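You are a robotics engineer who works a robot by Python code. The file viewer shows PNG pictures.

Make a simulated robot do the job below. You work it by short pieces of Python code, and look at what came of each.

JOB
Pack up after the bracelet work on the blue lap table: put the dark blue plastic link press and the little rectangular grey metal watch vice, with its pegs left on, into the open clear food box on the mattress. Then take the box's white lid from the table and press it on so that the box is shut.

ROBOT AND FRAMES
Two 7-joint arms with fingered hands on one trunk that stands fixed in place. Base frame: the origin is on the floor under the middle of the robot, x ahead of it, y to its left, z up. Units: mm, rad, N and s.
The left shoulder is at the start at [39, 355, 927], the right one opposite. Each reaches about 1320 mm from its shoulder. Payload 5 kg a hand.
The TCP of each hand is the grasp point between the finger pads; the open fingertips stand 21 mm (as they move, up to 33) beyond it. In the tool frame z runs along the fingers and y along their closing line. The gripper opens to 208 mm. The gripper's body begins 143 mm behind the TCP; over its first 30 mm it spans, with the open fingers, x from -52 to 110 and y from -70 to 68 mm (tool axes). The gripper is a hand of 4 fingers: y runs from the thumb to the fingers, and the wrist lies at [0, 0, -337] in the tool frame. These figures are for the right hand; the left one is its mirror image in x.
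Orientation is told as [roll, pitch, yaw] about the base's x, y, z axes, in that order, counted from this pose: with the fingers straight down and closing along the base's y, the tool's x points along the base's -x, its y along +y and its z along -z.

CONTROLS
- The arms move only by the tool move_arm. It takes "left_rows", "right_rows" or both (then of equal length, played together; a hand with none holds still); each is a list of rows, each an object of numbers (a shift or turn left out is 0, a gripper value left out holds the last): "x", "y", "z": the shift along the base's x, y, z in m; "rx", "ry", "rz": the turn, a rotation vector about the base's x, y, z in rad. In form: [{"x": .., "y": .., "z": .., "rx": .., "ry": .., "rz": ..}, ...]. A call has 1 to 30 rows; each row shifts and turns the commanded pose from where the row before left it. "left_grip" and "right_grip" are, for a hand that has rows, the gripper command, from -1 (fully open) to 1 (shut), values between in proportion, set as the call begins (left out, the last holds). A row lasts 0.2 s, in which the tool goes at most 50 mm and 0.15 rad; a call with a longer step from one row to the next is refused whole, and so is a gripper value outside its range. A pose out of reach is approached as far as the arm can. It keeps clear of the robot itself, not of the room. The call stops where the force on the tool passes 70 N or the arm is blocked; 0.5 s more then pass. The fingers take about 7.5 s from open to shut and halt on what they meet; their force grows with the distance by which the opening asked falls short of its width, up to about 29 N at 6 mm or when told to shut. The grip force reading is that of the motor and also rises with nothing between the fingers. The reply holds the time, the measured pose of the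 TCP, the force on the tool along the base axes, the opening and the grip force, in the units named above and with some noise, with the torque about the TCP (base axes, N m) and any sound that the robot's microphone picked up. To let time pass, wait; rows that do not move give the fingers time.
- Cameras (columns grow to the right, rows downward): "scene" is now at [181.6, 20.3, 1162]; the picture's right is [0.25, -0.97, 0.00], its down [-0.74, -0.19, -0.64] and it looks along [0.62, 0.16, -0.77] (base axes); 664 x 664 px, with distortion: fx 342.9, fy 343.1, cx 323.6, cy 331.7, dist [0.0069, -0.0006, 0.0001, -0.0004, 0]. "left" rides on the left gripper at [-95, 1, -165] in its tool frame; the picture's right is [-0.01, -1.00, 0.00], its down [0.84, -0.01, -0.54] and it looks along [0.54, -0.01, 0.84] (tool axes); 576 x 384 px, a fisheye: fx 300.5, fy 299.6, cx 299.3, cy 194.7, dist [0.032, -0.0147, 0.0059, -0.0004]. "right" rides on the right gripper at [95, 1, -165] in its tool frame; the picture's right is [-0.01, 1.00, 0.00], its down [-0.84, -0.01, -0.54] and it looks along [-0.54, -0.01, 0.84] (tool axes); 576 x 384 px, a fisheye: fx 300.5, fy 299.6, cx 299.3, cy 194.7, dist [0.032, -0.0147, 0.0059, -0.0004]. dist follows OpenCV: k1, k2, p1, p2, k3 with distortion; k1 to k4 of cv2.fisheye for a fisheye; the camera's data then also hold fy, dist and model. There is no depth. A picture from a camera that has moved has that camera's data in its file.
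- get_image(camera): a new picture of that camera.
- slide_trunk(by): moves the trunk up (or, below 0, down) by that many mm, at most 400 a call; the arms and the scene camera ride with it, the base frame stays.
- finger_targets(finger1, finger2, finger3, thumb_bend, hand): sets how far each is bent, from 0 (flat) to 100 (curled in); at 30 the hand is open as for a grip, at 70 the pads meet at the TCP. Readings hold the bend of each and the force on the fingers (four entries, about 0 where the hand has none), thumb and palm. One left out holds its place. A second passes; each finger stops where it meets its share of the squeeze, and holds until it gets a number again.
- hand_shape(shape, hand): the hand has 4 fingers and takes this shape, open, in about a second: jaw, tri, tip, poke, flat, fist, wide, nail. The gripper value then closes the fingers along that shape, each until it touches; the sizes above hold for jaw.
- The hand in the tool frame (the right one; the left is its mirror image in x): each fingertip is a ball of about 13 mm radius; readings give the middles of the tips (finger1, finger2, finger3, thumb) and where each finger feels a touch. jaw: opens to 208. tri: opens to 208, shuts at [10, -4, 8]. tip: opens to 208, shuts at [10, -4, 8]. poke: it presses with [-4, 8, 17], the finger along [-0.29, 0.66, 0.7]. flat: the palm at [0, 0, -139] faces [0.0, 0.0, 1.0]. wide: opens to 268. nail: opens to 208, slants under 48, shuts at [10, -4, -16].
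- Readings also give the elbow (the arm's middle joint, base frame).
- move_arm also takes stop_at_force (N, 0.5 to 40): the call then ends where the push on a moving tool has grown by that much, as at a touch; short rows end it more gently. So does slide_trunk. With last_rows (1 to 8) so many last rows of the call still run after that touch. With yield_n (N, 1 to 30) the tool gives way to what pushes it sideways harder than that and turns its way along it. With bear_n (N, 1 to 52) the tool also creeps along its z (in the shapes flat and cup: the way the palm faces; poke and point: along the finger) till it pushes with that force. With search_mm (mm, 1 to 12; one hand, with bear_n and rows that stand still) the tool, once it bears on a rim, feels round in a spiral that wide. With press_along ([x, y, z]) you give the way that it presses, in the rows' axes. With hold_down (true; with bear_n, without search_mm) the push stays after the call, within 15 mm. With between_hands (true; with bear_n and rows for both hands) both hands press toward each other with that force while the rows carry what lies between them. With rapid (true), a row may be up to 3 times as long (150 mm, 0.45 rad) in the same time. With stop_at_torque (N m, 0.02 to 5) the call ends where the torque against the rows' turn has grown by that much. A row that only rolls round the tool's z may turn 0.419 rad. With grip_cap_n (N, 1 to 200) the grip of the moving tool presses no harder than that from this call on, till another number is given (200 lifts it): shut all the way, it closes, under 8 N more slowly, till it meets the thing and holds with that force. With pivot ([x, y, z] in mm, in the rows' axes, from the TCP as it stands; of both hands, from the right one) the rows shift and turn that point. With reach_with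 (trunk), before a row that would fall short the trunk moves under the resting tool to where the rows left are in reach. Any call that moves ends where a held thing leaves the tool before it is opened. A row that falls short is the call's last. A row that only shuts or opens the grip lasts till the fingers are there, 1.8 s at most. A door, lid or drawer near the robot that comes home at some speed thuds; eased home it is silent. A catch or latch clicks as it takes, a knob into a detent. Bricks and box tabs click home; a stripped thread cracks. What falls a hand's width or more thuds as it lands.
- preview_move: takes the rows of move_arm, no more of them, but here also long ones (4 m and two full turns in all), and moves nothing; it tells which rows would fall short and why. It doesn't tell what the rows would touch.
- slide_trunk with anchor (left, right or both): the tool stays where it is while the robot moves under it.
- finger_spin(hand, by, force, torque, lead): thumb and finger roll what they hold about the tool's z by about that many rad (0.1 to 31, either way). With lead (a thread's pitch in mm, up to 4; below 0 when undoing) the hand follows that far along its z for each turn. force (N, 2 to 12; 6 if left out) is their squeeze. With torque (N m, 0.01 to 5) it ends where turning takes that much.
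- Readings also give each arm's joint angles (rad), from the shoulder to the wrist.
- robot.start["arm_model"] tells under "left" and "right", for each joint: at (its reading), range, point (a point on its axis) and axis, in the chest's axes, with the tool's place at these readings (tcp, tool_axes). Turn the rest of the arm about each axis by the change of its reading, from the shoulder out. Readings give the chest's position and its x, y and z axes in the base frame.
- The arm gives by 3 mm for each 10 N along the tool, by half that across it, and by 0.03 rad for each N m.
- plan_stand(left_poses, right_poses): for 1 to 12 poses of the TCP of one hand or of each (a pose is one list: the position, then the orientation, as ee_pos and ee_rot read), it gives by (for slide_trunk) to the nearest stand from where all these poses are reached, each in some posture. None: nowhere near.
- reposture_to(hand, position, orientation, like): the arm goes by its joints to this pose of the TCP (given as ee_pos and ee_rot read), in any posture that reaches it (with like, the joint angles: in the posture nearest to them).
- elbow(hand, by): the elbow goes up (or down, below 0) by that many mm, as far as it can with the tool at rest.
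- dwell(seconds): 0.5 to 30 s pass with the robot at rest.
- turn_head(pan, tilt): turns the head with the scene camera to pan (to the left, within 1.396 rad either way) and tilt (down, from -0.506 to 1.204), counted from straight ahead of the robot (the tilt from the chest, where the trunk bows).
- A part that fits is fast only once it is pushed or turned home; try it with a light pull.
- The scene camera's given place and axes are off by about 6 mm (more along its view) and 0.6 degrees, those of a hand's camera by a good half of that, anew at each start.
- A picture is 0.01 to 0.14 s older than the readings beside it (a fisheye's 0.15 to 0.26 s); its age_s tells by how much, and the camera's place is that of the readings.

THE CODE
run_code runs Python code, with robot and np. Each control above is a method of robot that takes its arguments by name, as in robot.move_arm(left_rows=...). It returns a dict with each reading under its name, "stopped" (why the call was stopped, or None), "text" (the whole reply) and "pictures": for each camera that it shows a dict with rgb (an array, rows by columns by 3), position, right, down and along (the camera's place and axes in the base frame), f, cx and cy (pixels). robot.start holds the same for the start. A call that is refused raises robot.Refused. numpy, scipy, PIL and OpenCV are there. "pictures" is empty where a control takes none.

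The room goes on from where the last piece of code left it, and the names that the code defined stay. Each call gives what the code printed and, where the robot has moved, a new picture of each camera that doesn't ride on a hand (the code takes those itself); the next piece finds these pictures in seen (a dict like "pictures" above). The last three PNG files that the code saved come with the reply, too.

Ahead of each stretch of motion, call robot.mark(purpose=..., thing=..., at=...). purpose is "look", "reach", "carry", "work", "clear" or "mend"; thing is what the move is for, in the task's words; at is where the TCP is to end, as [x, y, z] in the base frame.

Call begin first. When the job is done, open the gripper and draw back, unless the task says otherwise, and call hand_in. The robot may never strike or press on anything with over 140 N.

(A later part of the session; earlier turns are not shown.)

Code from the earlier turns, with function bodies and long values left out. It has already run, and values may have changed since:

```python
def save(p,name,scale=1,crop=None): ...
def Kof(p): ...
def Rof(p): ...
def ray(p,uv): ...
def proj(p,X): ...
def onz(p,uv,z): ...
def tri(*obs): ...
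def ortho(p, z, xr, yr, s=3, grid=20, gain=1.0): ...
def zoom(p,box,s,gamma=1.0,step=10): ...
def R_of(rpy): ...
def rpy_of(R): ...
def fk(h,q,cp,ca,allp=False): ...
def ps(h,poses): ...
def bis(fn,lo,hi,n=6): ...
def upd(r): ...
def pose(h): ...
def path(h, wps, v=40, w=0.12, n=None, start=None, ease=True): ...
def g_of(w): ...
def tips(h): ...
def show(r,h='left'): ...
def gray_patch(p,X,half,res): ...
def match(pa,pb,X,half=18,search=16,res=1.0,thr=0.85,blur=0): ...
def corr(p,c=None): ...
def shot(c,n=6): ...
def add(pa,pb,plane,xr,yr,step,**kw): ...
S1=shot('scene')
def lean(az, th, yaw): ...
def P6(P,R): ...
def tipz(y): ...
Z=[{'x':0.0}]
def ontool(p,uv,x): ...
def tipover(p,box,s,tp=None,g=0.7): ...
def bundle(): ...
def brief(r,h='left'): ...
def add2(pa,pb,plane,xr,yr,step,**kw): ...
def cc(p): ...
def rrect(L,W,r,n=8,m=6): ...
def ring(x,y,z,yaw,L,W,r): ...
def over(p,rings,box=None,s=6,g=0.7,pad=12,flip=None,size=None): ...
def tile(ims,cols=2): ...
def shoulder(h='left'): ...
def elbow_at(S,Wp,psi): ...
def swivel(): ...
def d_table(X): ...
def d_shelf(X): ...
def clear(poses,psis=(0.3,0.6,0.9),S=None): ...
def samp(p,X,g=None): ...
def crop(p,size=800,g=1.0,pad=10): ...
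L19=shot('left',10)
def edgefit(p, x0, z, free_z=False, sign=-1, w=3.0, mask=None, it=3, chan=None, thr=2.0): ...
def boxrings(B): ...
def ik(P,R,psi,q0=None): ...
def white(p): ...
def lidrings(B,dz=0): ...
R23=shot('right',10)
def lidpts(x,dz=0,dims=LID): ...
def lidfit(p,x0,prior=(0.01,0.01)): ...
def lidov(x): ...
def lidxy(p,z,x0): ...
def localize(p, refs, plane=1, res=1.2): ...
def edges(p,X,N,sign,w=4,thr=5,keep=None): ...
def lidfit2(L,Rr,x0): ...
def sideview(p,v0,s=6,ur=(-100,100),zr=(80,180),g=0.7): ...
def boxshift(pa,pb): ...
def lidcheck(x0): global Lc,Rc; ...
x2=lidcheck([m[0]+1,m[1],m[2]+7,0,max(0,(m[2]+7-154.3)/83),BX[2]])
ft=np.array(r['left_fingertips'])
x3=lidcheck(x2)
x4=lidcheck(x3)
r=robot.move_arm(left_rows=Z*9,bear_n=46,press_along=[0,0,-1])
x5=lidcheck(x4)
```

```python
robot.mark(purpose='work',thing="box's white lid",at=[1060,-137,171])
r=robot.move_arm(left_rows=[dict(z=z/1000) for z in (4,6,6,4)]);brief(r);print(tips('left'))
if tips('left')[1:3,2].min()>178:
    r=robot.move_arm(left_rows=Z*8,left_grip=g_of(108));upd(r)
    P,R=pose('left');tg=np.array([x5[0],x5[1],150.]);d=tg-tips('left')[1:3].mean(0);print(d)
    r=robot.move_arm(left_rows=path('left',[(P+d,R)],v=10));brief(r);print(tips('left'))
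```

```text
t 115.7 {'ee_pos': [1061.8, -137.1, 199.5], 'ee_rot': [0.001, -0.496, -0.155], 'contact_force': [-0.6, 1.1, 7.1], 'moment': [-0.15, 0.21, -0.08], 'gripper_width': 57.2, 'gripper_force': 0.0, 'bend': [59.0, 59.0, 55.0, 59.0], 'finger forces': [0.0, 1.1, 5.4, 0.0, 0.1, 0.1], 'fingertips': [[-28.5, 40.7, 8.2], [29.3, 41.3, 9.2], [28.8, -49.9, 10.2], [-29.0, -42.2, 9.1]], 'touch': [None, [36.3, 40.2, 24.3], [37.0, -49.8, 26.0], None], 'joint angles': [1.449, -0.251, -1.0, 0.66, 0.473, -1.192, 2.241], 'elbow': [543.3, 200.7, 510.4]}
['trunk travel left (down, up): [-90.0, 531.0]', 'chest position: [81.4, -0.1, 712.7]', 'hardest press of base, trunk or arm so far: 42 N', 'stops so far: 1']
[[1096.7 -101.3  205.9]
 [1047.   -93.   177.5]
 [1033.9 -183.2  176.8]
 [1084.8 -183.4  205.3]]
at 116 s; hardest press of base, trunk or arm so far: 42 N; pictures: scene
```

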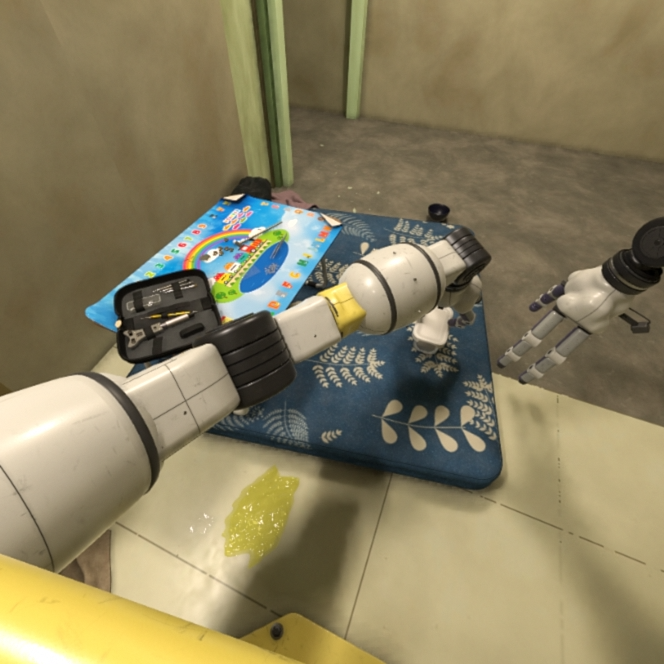

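```python
r=robot.move_arm(left_rows=[dict(z=z/1000) for z in (4,3,1)]+Z*5,left_grip=g_of(110));brief(r);print(tips('left'))
x6=lidcheck(x5)
ft=np.array(r['left_fingertips'])
if ft[1,1]>64 and ft[2,1]<-64 and max(r['left_finger forces'])<0.6:
    P,R=pose('left');tg=np.array([x6[0],x6[1],150.]);d=tg-tips('left')[1:3].mean(0);print(d)
    r=robot.move_arm(left_rows=path('left',[(P+d,R)],v=10));brief(r);print(tips('left'))
```

```text
t 118.1 {'ee_pos': [1060.8, -134.9, 201.3], 'ee_rot': [0.003, -0.502, -0.155], 'contact_force': [-0.3, 0.0, -0.8], 'mean force': [0.1, -0.13, -0.05], 'moment': [-0.02, 0.0, 0.01], 'gripper_width': 110.4, 'gripper_force': 0.1, 'bend': [49.0, 49.0, 49.0, 49.0], 'finger forces': [0.1, 0.0, 0.1, 0.1, 0.1, 0.1], 'fingertips': [[-28.8, 66.6, 7.6], [29.2, 68.3, 8.9], [29.7, -67.8, 7.5], [-29.2, -67.6, 8.9]], 'joint angles': [1.445, -0.248, -1.002, 0.675, 0.464, -1.199, 2.25], 'elbow': [546.7, 199.5, 509.6]}
['trunk travel left (down, up): [-90.0, 531.0]', 'chest position: [81.6, -0.1, 712.9]', 'hardest press of base, trunk or arm so far: 42 N', 'stops so far: 1']
[[1099.5  -73.5  208.7]
 [1050.2  -64.1  179.6]
 [1028.3 -198.4  180.3]
 [1080.  -206.3  207.4]]
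loc 79 [-2.0126 -0.6636 -0.7364  0.0003 -0.0002 -0.0002] 0.03527547217378668
loc 220 [-0.6973 -0.5114  0.7975 -0.0007 -0.0002  0.0011] 0.04891149846733356
u -1.69 v -0.02 z 157.06 roll -0.0059 pitch -0.0075 dyaw -0.0046 62 32 0.28 corner z (nearL,nearR,farL,farR) [156.3, 156.7, 157.4, 157.9]
near du -0.83 dz 0.0 0.97
handle du -0.67 dz -1.33 0.86
[  0.78020778  -2.94620979 -29.95      ]
t 119.7 {'ee_pos': [1061.2, -139.1, 169.3], 'ee_rot': [0.004, -0.502, -0.156], 'contact_force': [0.3, 0.1, -0.1], 'moment': [-0.01, 0.06, -0.02], 'gripper_width': 110.4, 'gripper_force': 0.1, 'bend': [49.0, 49.0, 49.0, 49.0], 'finger forces': [0.1, 0.0, 0.0, 0.0, 0.1, 0.1], 'fingertips': [[-28.8, 66.6, 7.6], [29.2, 68.3, 8.9], [29.7, -67.8, 7.5], [-29.2, -67.6, 8.9]], 'joint angles': [1.457, -0.265, -1.089, 0.592, 0.529, -1.119, 2.269], 'elbow': [544.6, 190.6, 514.7]}
['trunk travel left (down, up): [-90.0, 531.0]', 'chest position: [81.4, -0.1, 713.2]', 'hardest press of base, trunk or arm so far: 42 N', 'stops so far: 1']
[[1100.   -77.8  176.7]
 [1050.6  -68.3  147.7]
 [1028.6 -202.6  148.2]
 [1080.3 -210.5  175.3]]
at 120 s; hardest press of base, trunk or arm so far: 42 N; pictures: scene, a.png
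```

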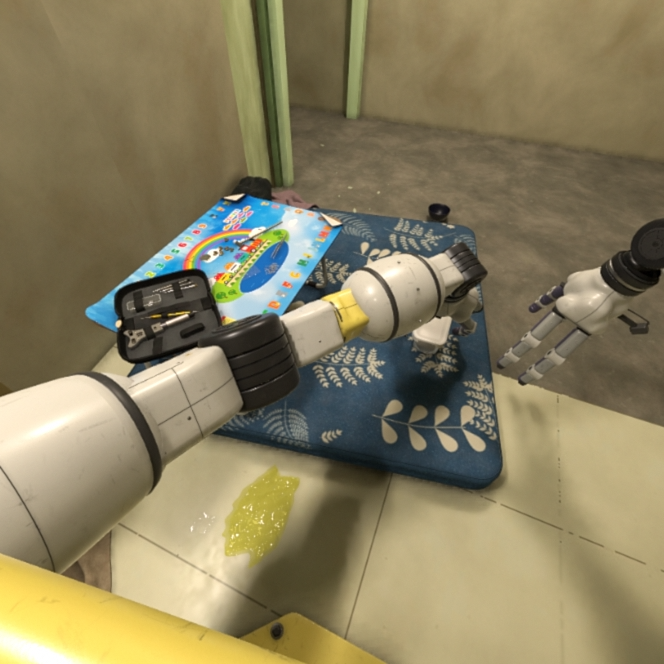

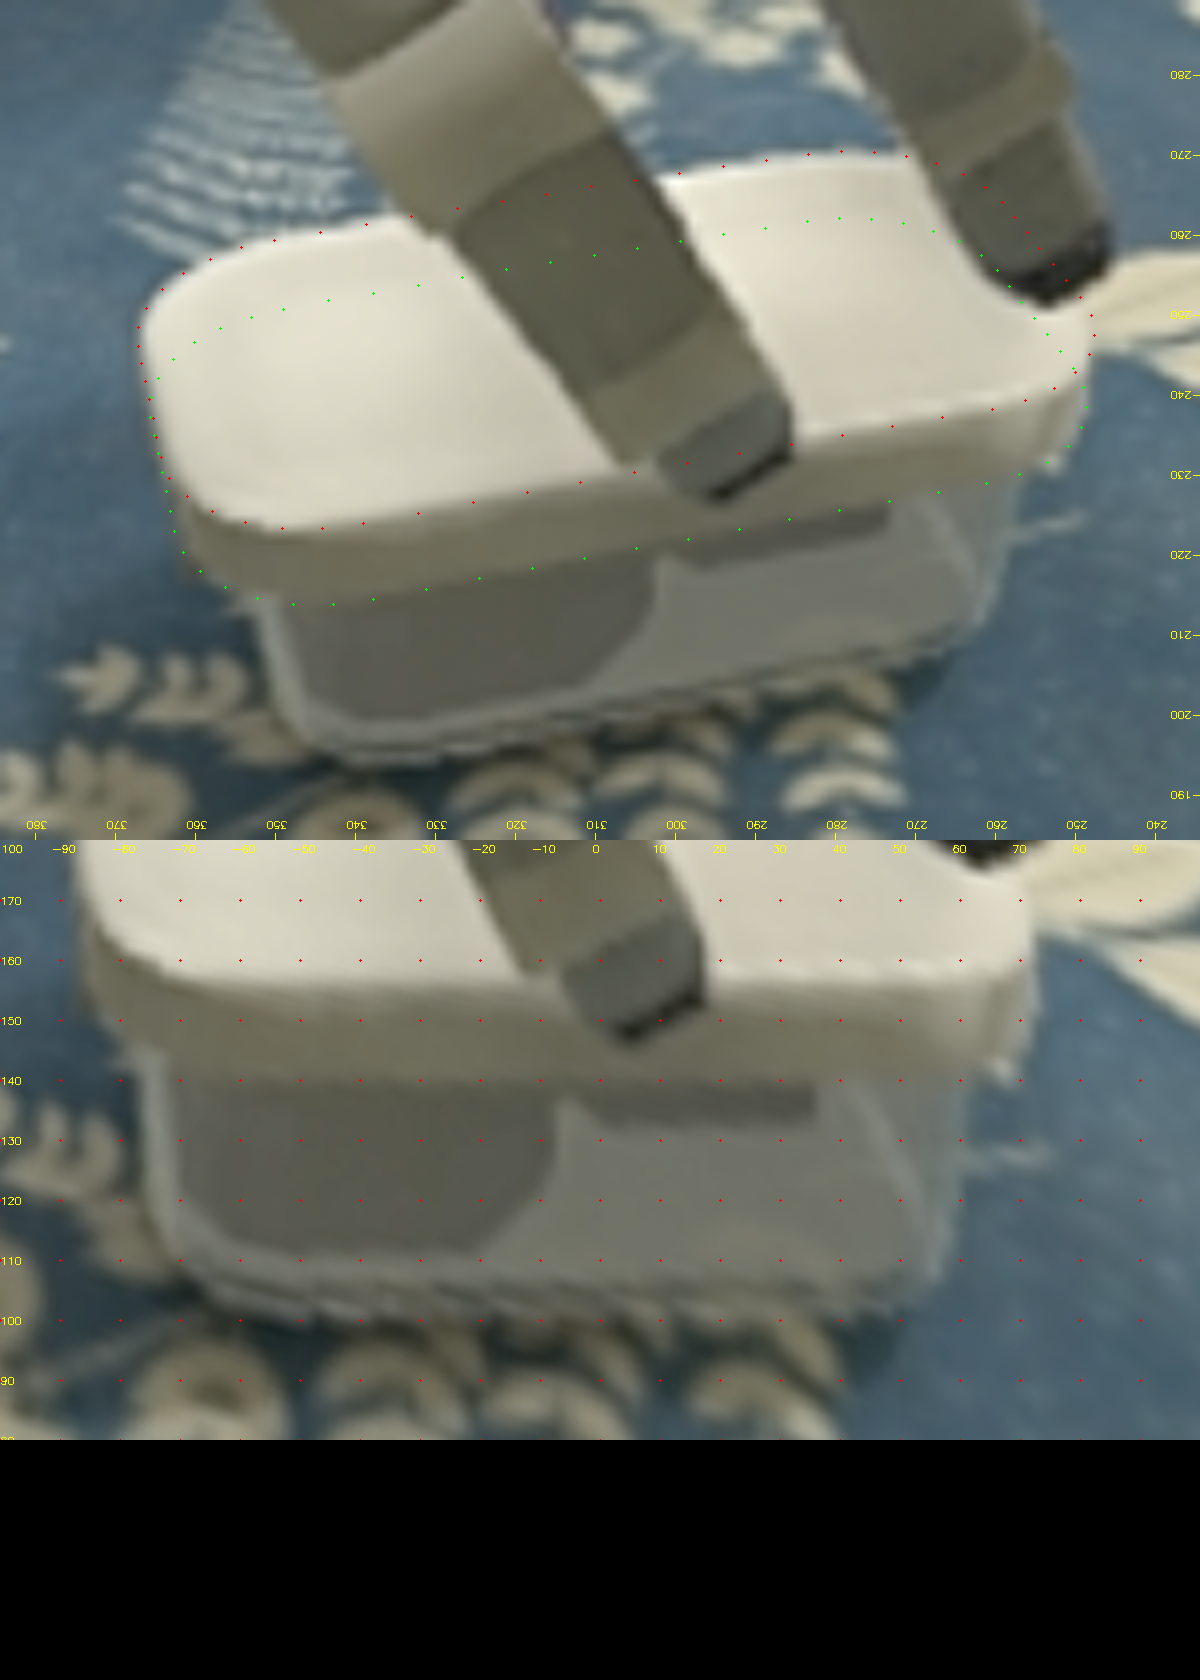

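```python
Rbefore=Rc
r=robot.move_arm(left_rows=Z*5,left_grip=g_of(84));brief(r)
r=robot.move_arm(left_rows=[dict(z=0.002)]*4+Z*4);brief(r);print(tips('left'))
x7=lidcheck(x6+np.array([0,0,7,0,0,0]))
save(np.vstack([sideview(Rbefore,-47),sideview(Rc,-47)]),'a.png')
```

```text
t 122.7 {'ee_pos': [1061.0, -138.8, 169.2], 'ee_rot': [0.003, -0.498, -0.156], 'contact_force': [1.1, -0.3, -0.2], 'mean force': [-0.23, 0.25, 0.34], 'moment': [-0.05, 0.01, -0.02], 'gripper_width': 86.6, 'gripper_force': 0.0, 'bend': [54.0, 52.0, 52.0, 54.0], 'finger forces': [0.0, 12.9, 12.8, 0.1, 0.0, 0.0], 'fingertips': [[-29.4, 53.7, 7.8], [28.8, 59.8, 9.2], [28.5, -58.7, 9.1], [-28.7, -55.6, 8.2]], 'touch': [None, [29.4, 49.1, 9.3], [29.0, -49.2, 8.7], None], 'joint angles': [1.457, -0.265, -1.086, 0.59, 0.532, -1.119, 2.264], 'elbow': [544.6, 190.6, 514.7]}
['trunk travel left (down, up): [-90.0, 531.0]', 'chest position: [81.5, -0.1, 713.2]', 'hardest press of base, trunk or arm so far: 42 N', 'stops so far: 1']
t 124.8 {'ee_pos': [1061.1, -139.5, 176.2], 'ee_rot': [0.003, -0.5, -0.156], 'contact_force': [-0.4, 0.9, -1.8], 'mean force': [0.01, 0.03, -2.27], 'moment': [-0.03, -0.08, 0.03], 'gripper_width': 86.4, 'gripper_force': 0.0, 'bend': [54.0, 53.0, 52.0, 54.0], 'finger forces': [0.0, 21.5, 21.6, 0.0, 0.0, 0.0], 'fingertips': [[-29.4, 53.7, 7.8], [29.0, 58.0, 8.9], [29.0, -58.5, 9.0], [-28.7, -55.6, 8.2]], 'touch': [None, [29.7, 48.9, 8.3], [28.9, -48.8, 9.4], None], 'joint angles': [1.459, -0.258, -1.082, 0.611, 0.529, -1.134, 2.269], 'elbow': [546.8, 194.2, 516.2]}
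['trunk travel left (down, up): [-90.0, 531.0]', 'chest position: [81.5, -0.1, 713.2]', 'hardest press of base, trunk or arm so far: 42 N', 'stops so far: 1']
[[1098.6  -91.   183.6]
 [1049.1  -78.9  154.6]
 [1031.2 -194.   154.2]
 [1081.3 -198.9  182.6]]
loc 78 [-1.0113  0.3153  0.416  -0.001  -0.0008  0.0005] 0.032605024904825086
loc 209 [-0.4918 -0.8028  0.9243 -0.0009 -0.0005  0.0011] 0.037760403205439275
u -1.99 v -1.07 z 164.82 roll -0.0031 pitch -0.0412 dyaw -0.0062 58 26 0.32 corner z (nearL,nearR,farL,farR) [161.6, 161.8, 167.8, 168.1]
near du 1.83 dz 4.0 0.86
handle du 0.33 dz 4.0 0.62
at 125 s; hardest press of base, trunk or arm so far: 42 N; pictures: scene, a.png
```

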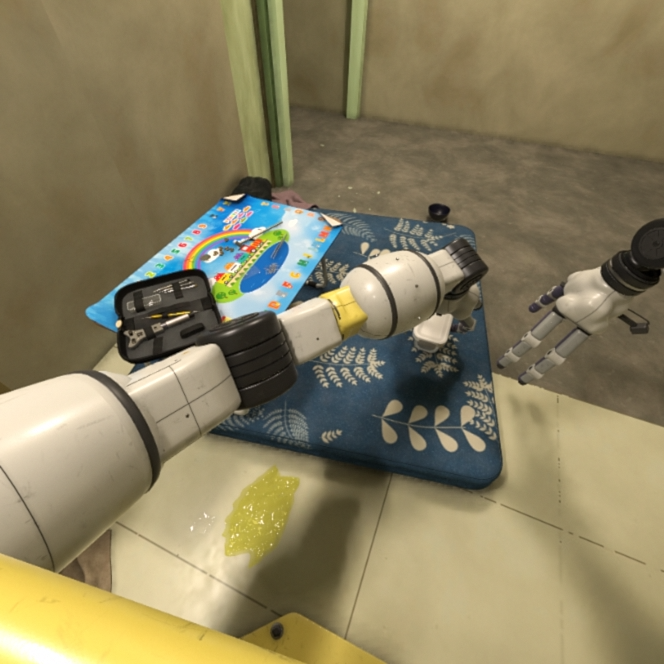

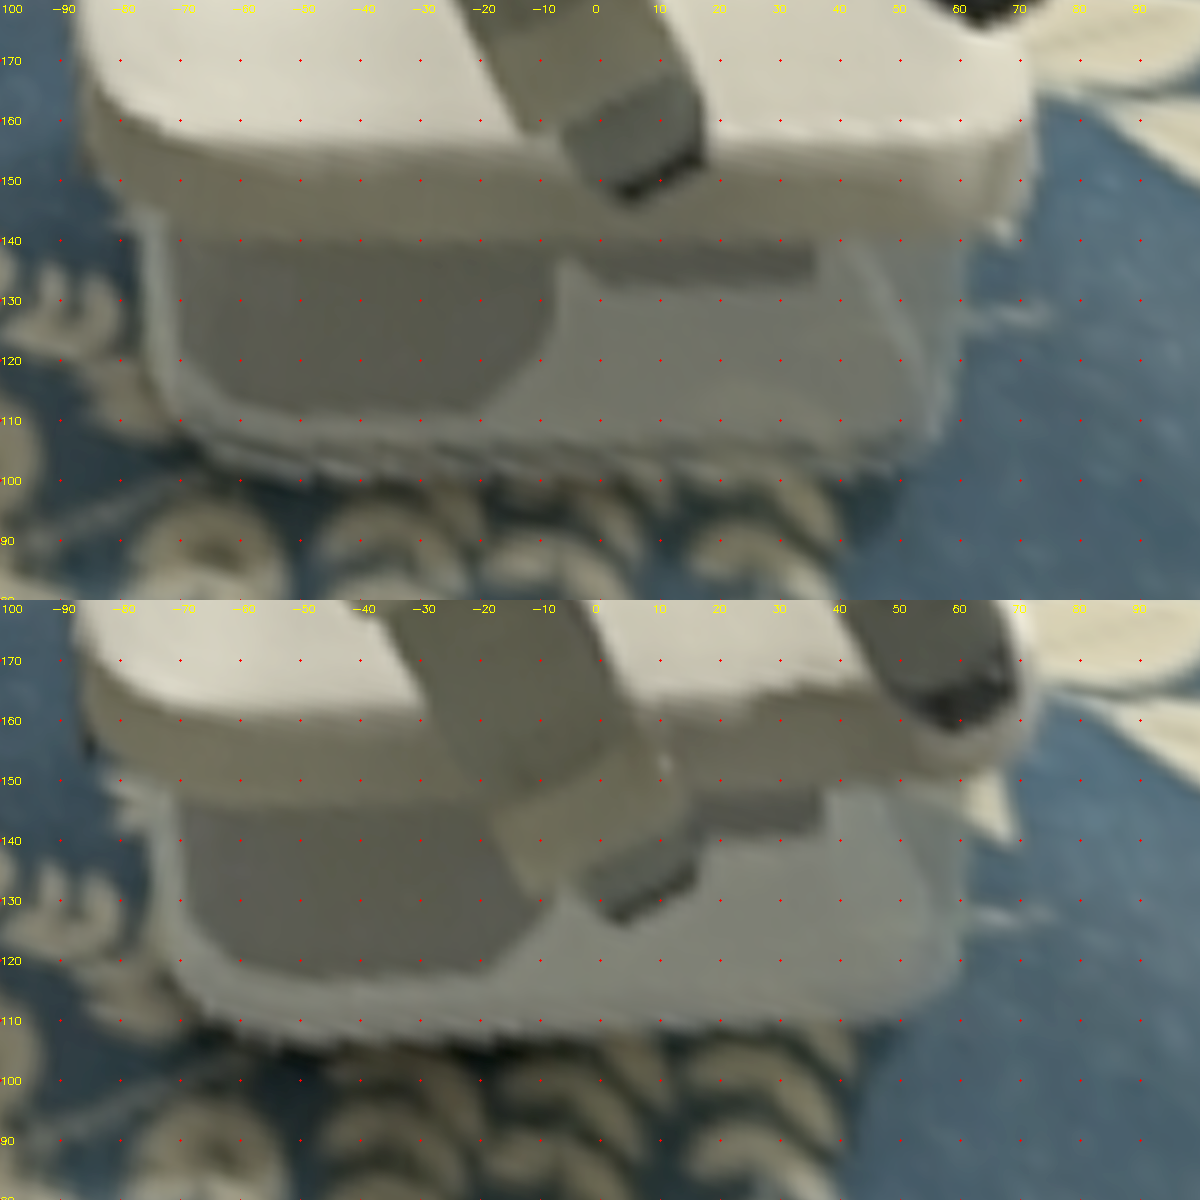

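```python
r=robot.move_arm(left_rows=[dict(z=-0.002)]*4+[dict(z=-0.001)]+Z*2);brief(r)
robot.mark(purpose='clear',thing="box's white lid",at=[1045,-130,340])
r=robot.move_arm(left_rows=Z*3,left_grip=g_of(116));brief(r)
ft=np.array(r['left_fingertips'])
if ft[1,1]>64 and ft[2,1]<-64 and max(r['left_finger forces'])<0.6:
    P,R=pose('left')
    rows=path('left',[(P+[0,0,60],R),((1045,-130,340),R_of([0,-0.42,-0.15]))],v=22)
    clear(path.poses[::3],psis=(0.6,0.85))
    r=robot.move_arm(left_rows=rows+Z*4,left_grip=-1);brief(r,'both')
Lc=shot('left');Rc=shot('right');Sc=shot('scene');localize(Lc,[L19]);localize(Rc,[R23]);x8=lidfit2(Lc,Rc,x6)
save(Rc['rgb'][::-1,::-1],'r.png',2)
save(np.vstack([sideview(Rbefore,-47),sideview(Rc,-47)]),'a.png')
save(np.hstack([ortho(cc(S1),359.5,(580,1250),(150,680),1.4,grid=50),ortho(cc(Sc),359.5,(580,1250),(150,680),1.4,grid=50)]),'b.png')
```

```text
t 126.7 {'ee_pos': [1062.4, -140.8, 168.8], 'ee_rot': [0.001, -0.5, -0.154], 'contact_force': [0.1, -0.3, -0.1], 'mean force': [0.3, 0.01, -0.97], 'moment': [-0.06, 0.01, 0.03], 'gripper_width': 86.3, 'gripper_force': 0.0, 'bend': [54.0, 53.0, 53.0, 54.0], 'finger forces': [0.0, 28.5, 28.7, 0.0, 0.0, 0.1], 'fingertips': [[-29.4, 53.7, 7.8], [28.5, 57.3, 7.9], [29.6, -57.4, 8.8], [-28.7, -55.6, 8.2]], 'touch': [None, [29.2, 49.7, 7.2], [28.4, -48.6, 8.6], None], 'joint angles': [1.456, -0.267, -1.08, 0.588, 0.525, -1.119, 2.264], 'elbow': [546.1, 189.6, 515.1]}
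['trunk travel left (down, up): [-90.0, 531.0]', 'chest position: [81.5, -0.1, 713.2]', 'hardest press of base, trunk or arm so far: 42 N', 'stops so far: 1']
t 129.5 {'ee_pos': [1062.4, -140.6, 168.5], 'ee_rot': [0.003, -0.498, -0.156], 'contact_force': [0.8, -0.7, 0.2], 'mean force': [0.01, 0.03, -0.71], 'moment': [0.02, -0.01, 0.02], 'gripper_width': 114.2, 'gripper_force': 0.0, 'bend': [48.0, 48.0, 48.0, 48.0], 'finger forces': [0.1, 0.0, 0.1, 0.0, 0.0, 0.1], 'fingertips': [[-29.0, 69.6, 8.6], [28.1, 70.2, 7.8], [29.0, -69.4, 7.9], [-28.8, -69.7, 7.4]], 'joint angles': [1.456, -0.269, -1.08, 0.586, 0.525, -1.119, 2.262], 'elbow': [540.7, 190.9, 515.1]}
['trunk travel left (down, up): [-90.0, 531.0]', 'chest position: [81.5, -0.1, 713.2]', 'hardest press of base, trunk or arm so far: 42 N', 'stops so far: 1']
[1062. -141.  176.] 960 [ 80. 235.  80. 235.] hand 234.0
[1062. -141.  234.] 948 [ 79. 235.  82. 235.] hand 234.0
[1055. -136.  298.] 938 [ 88. 235.  98. 235.] hand 231.0
[1045. -130.  340.] 935 [102. 235. 115. 235.] hand 226.0
t 132.4 {'ee_pos': [1044.0, -126.2, 339.3], 'ee_rot': [0.002, -0.423, -0.149], 'contact_force': [-0.1, 0.4, -0.2], 'mean force': [-0.06, 0.12, 0.12], 'moment': [0.01, 0.04, 0.0], 'gripper_width': 208.1, 'gripper_force': 0.0, 'bend': [30.0, 30.0, 30.0, 30.0], 'finger forces': [0.0, 0.1, 0.0, 0.0, 0.0, 0.1], 'fingertips': [[-29.3, 116.9, 8.8], [29.5, 117.0, 9.9], [28.6, -117.0, 7.9], [-29.2, -116.1, 8.7]], 'joint angles': [1.592, -0.199, -1.007, 0.808, 0.637, -1.445, 2.26], 'elbow': [577.2, 224.3, 575.4]}
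t 132.4 {'ee_pos': [950.5, -357.0, 251.1], 'ee_rot': [-0.002, -0.253, 1.148], 'contact_force': [-1.2, 0.3, 0.5], 'mean force': [-0.03, -0.09, 0.05], 'moment': [0.01, -0.03, -0.02], 'gripper_width': 207.8, 'gripper_force': 0.0, 'bend': [30.0, 30.0, 30.0, 30.0], 'finger forces': [0.0, 0.1, 0.0, 0.1, 0.0, 0.0], 'fingertips': [[29.9, 116.0, 9.5], [-28.6, 116.7, 9.3], [-29.6, -115.8, 8.7], [28.7, -116.6, 7.6]], 'joint angles': [1.48, 0.665, -1.105, 1.29, -1.794, 1.452, 0.953], 'elbow': [492.2, -644.3, 548.8]}
['trunk travel left (down, up): [-90.0, 531.0]', 'chest position: [82.2, 0.3, 712.8]', 'hardest press of base, trunk or arm so far: 42 N', 'stops so far: 1']
loc 93 [-0.5098 -1.2723  0.4266 -0.0007  0.0014  0.    ] 0.0438120181867987
loc 249 [-0.557  -0.5687  0.8122 -0.0007 -0.0003  0.0012] 0.023995295613772782
u -2.14 v -1.89 z 157.27 roll -0.0021 pitch -0.0068 dyaw -0.0061 64 42 0.29 corner z (nearL,nearR,farL,farR) [156.7, 156.8, 157.7, 157.9]
at 132 s; hardest press of base, trunk or arm so far: 42 N; pictures: scene, r.png, a.png, b.png
```

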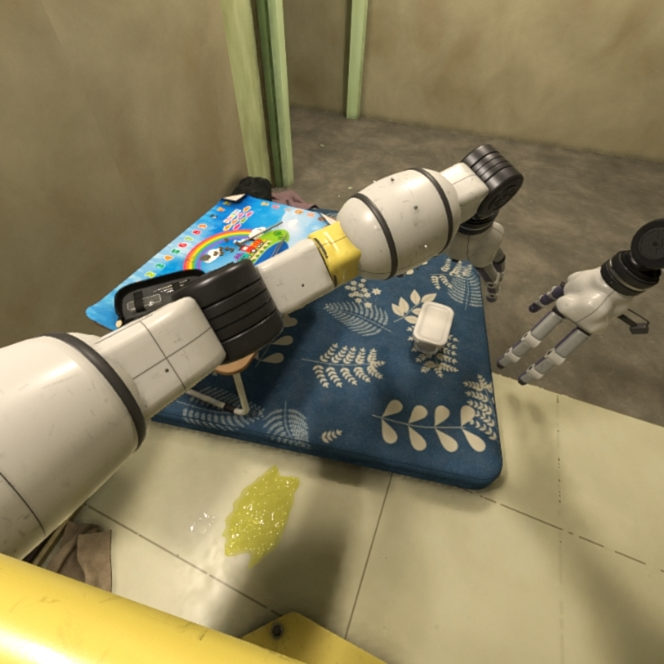

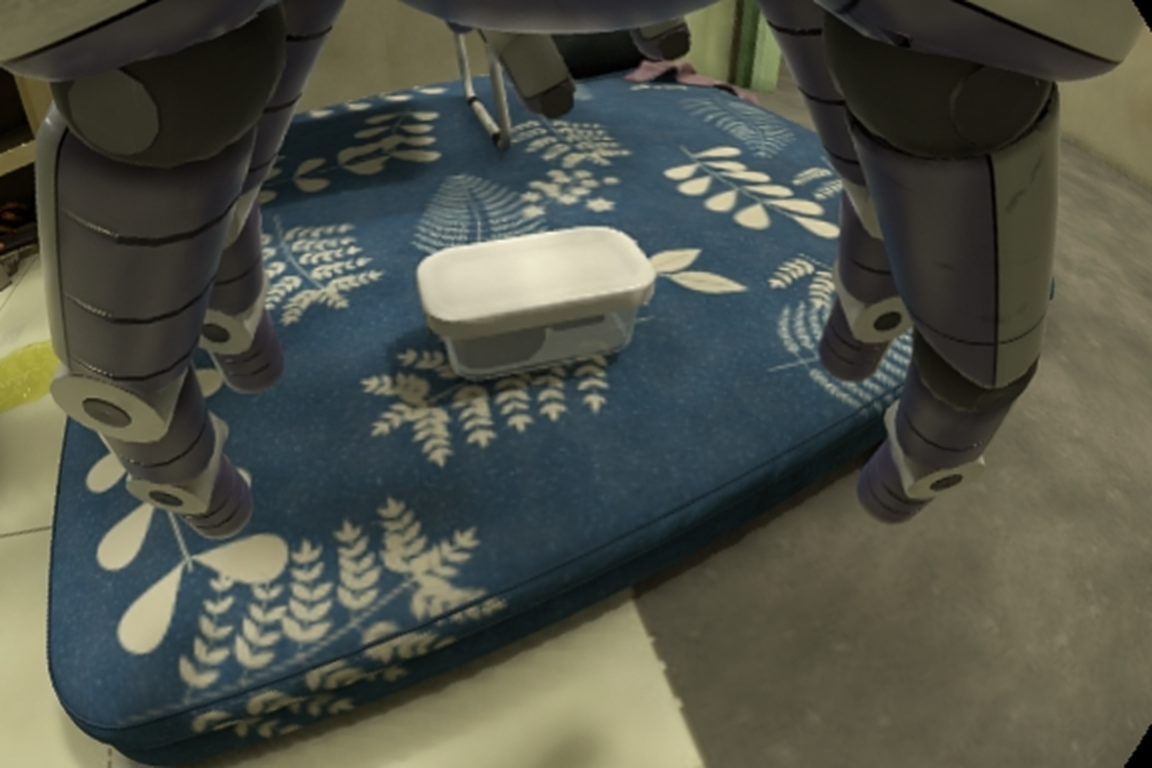

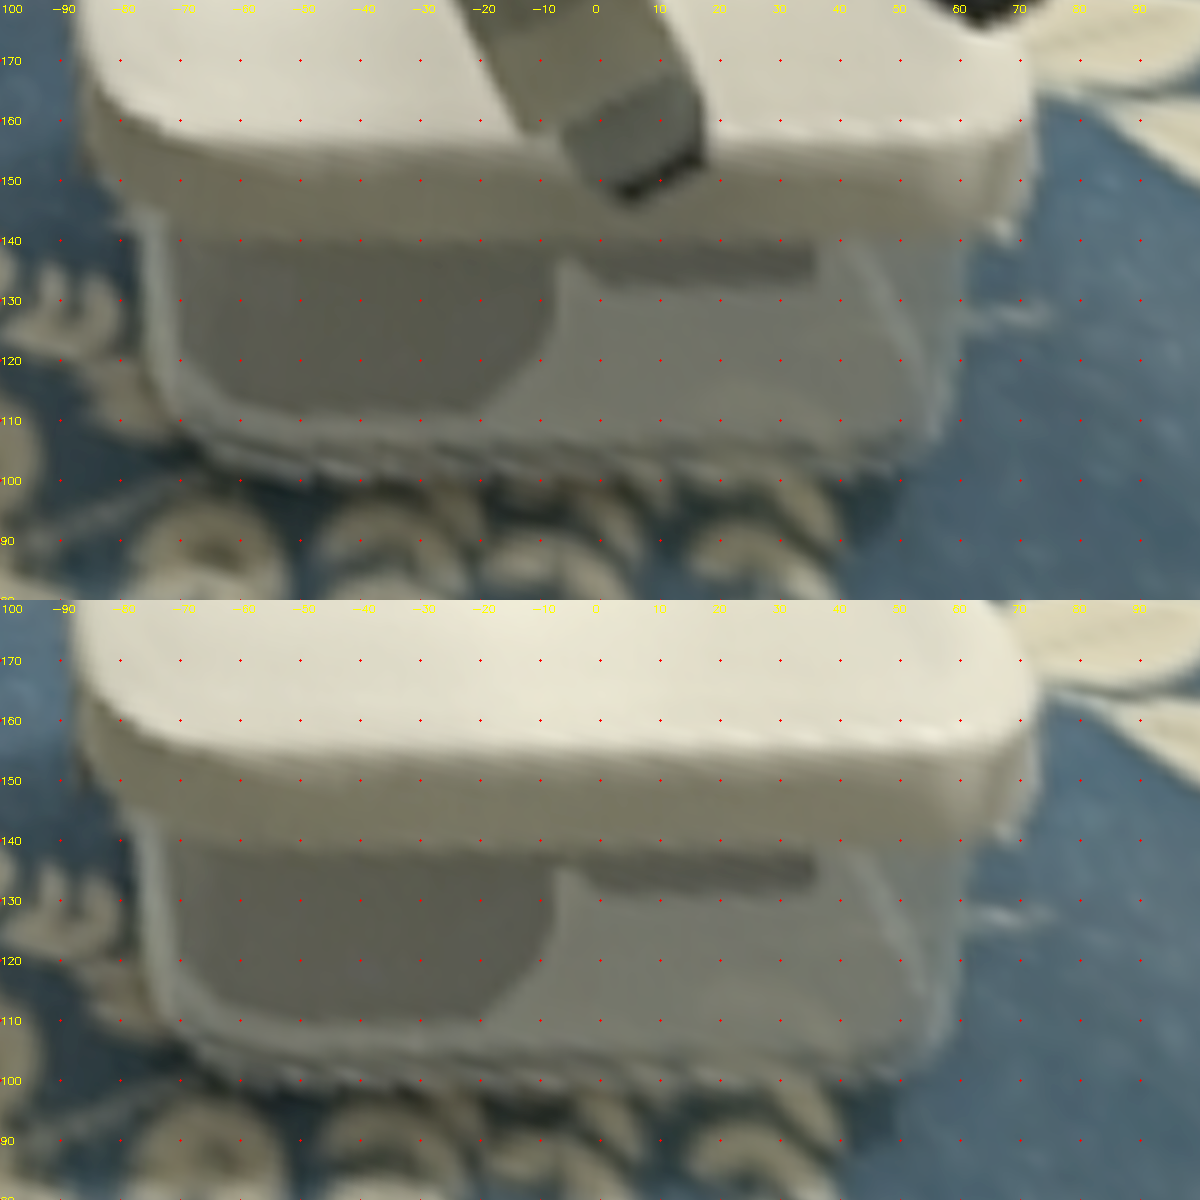

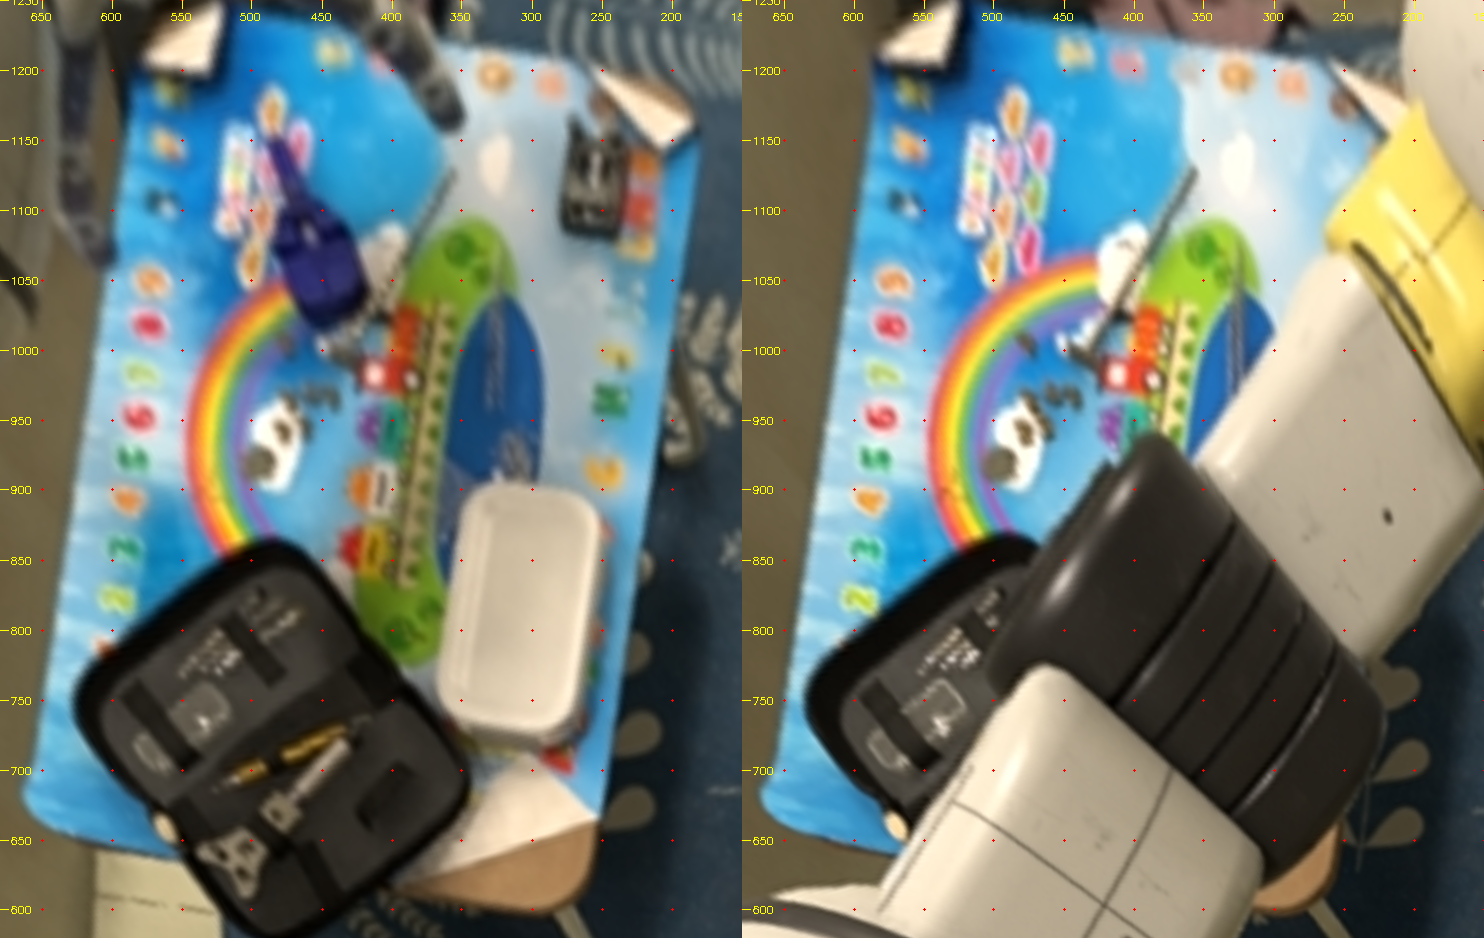

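Request:
hand_in()

```text
Handed in.
```

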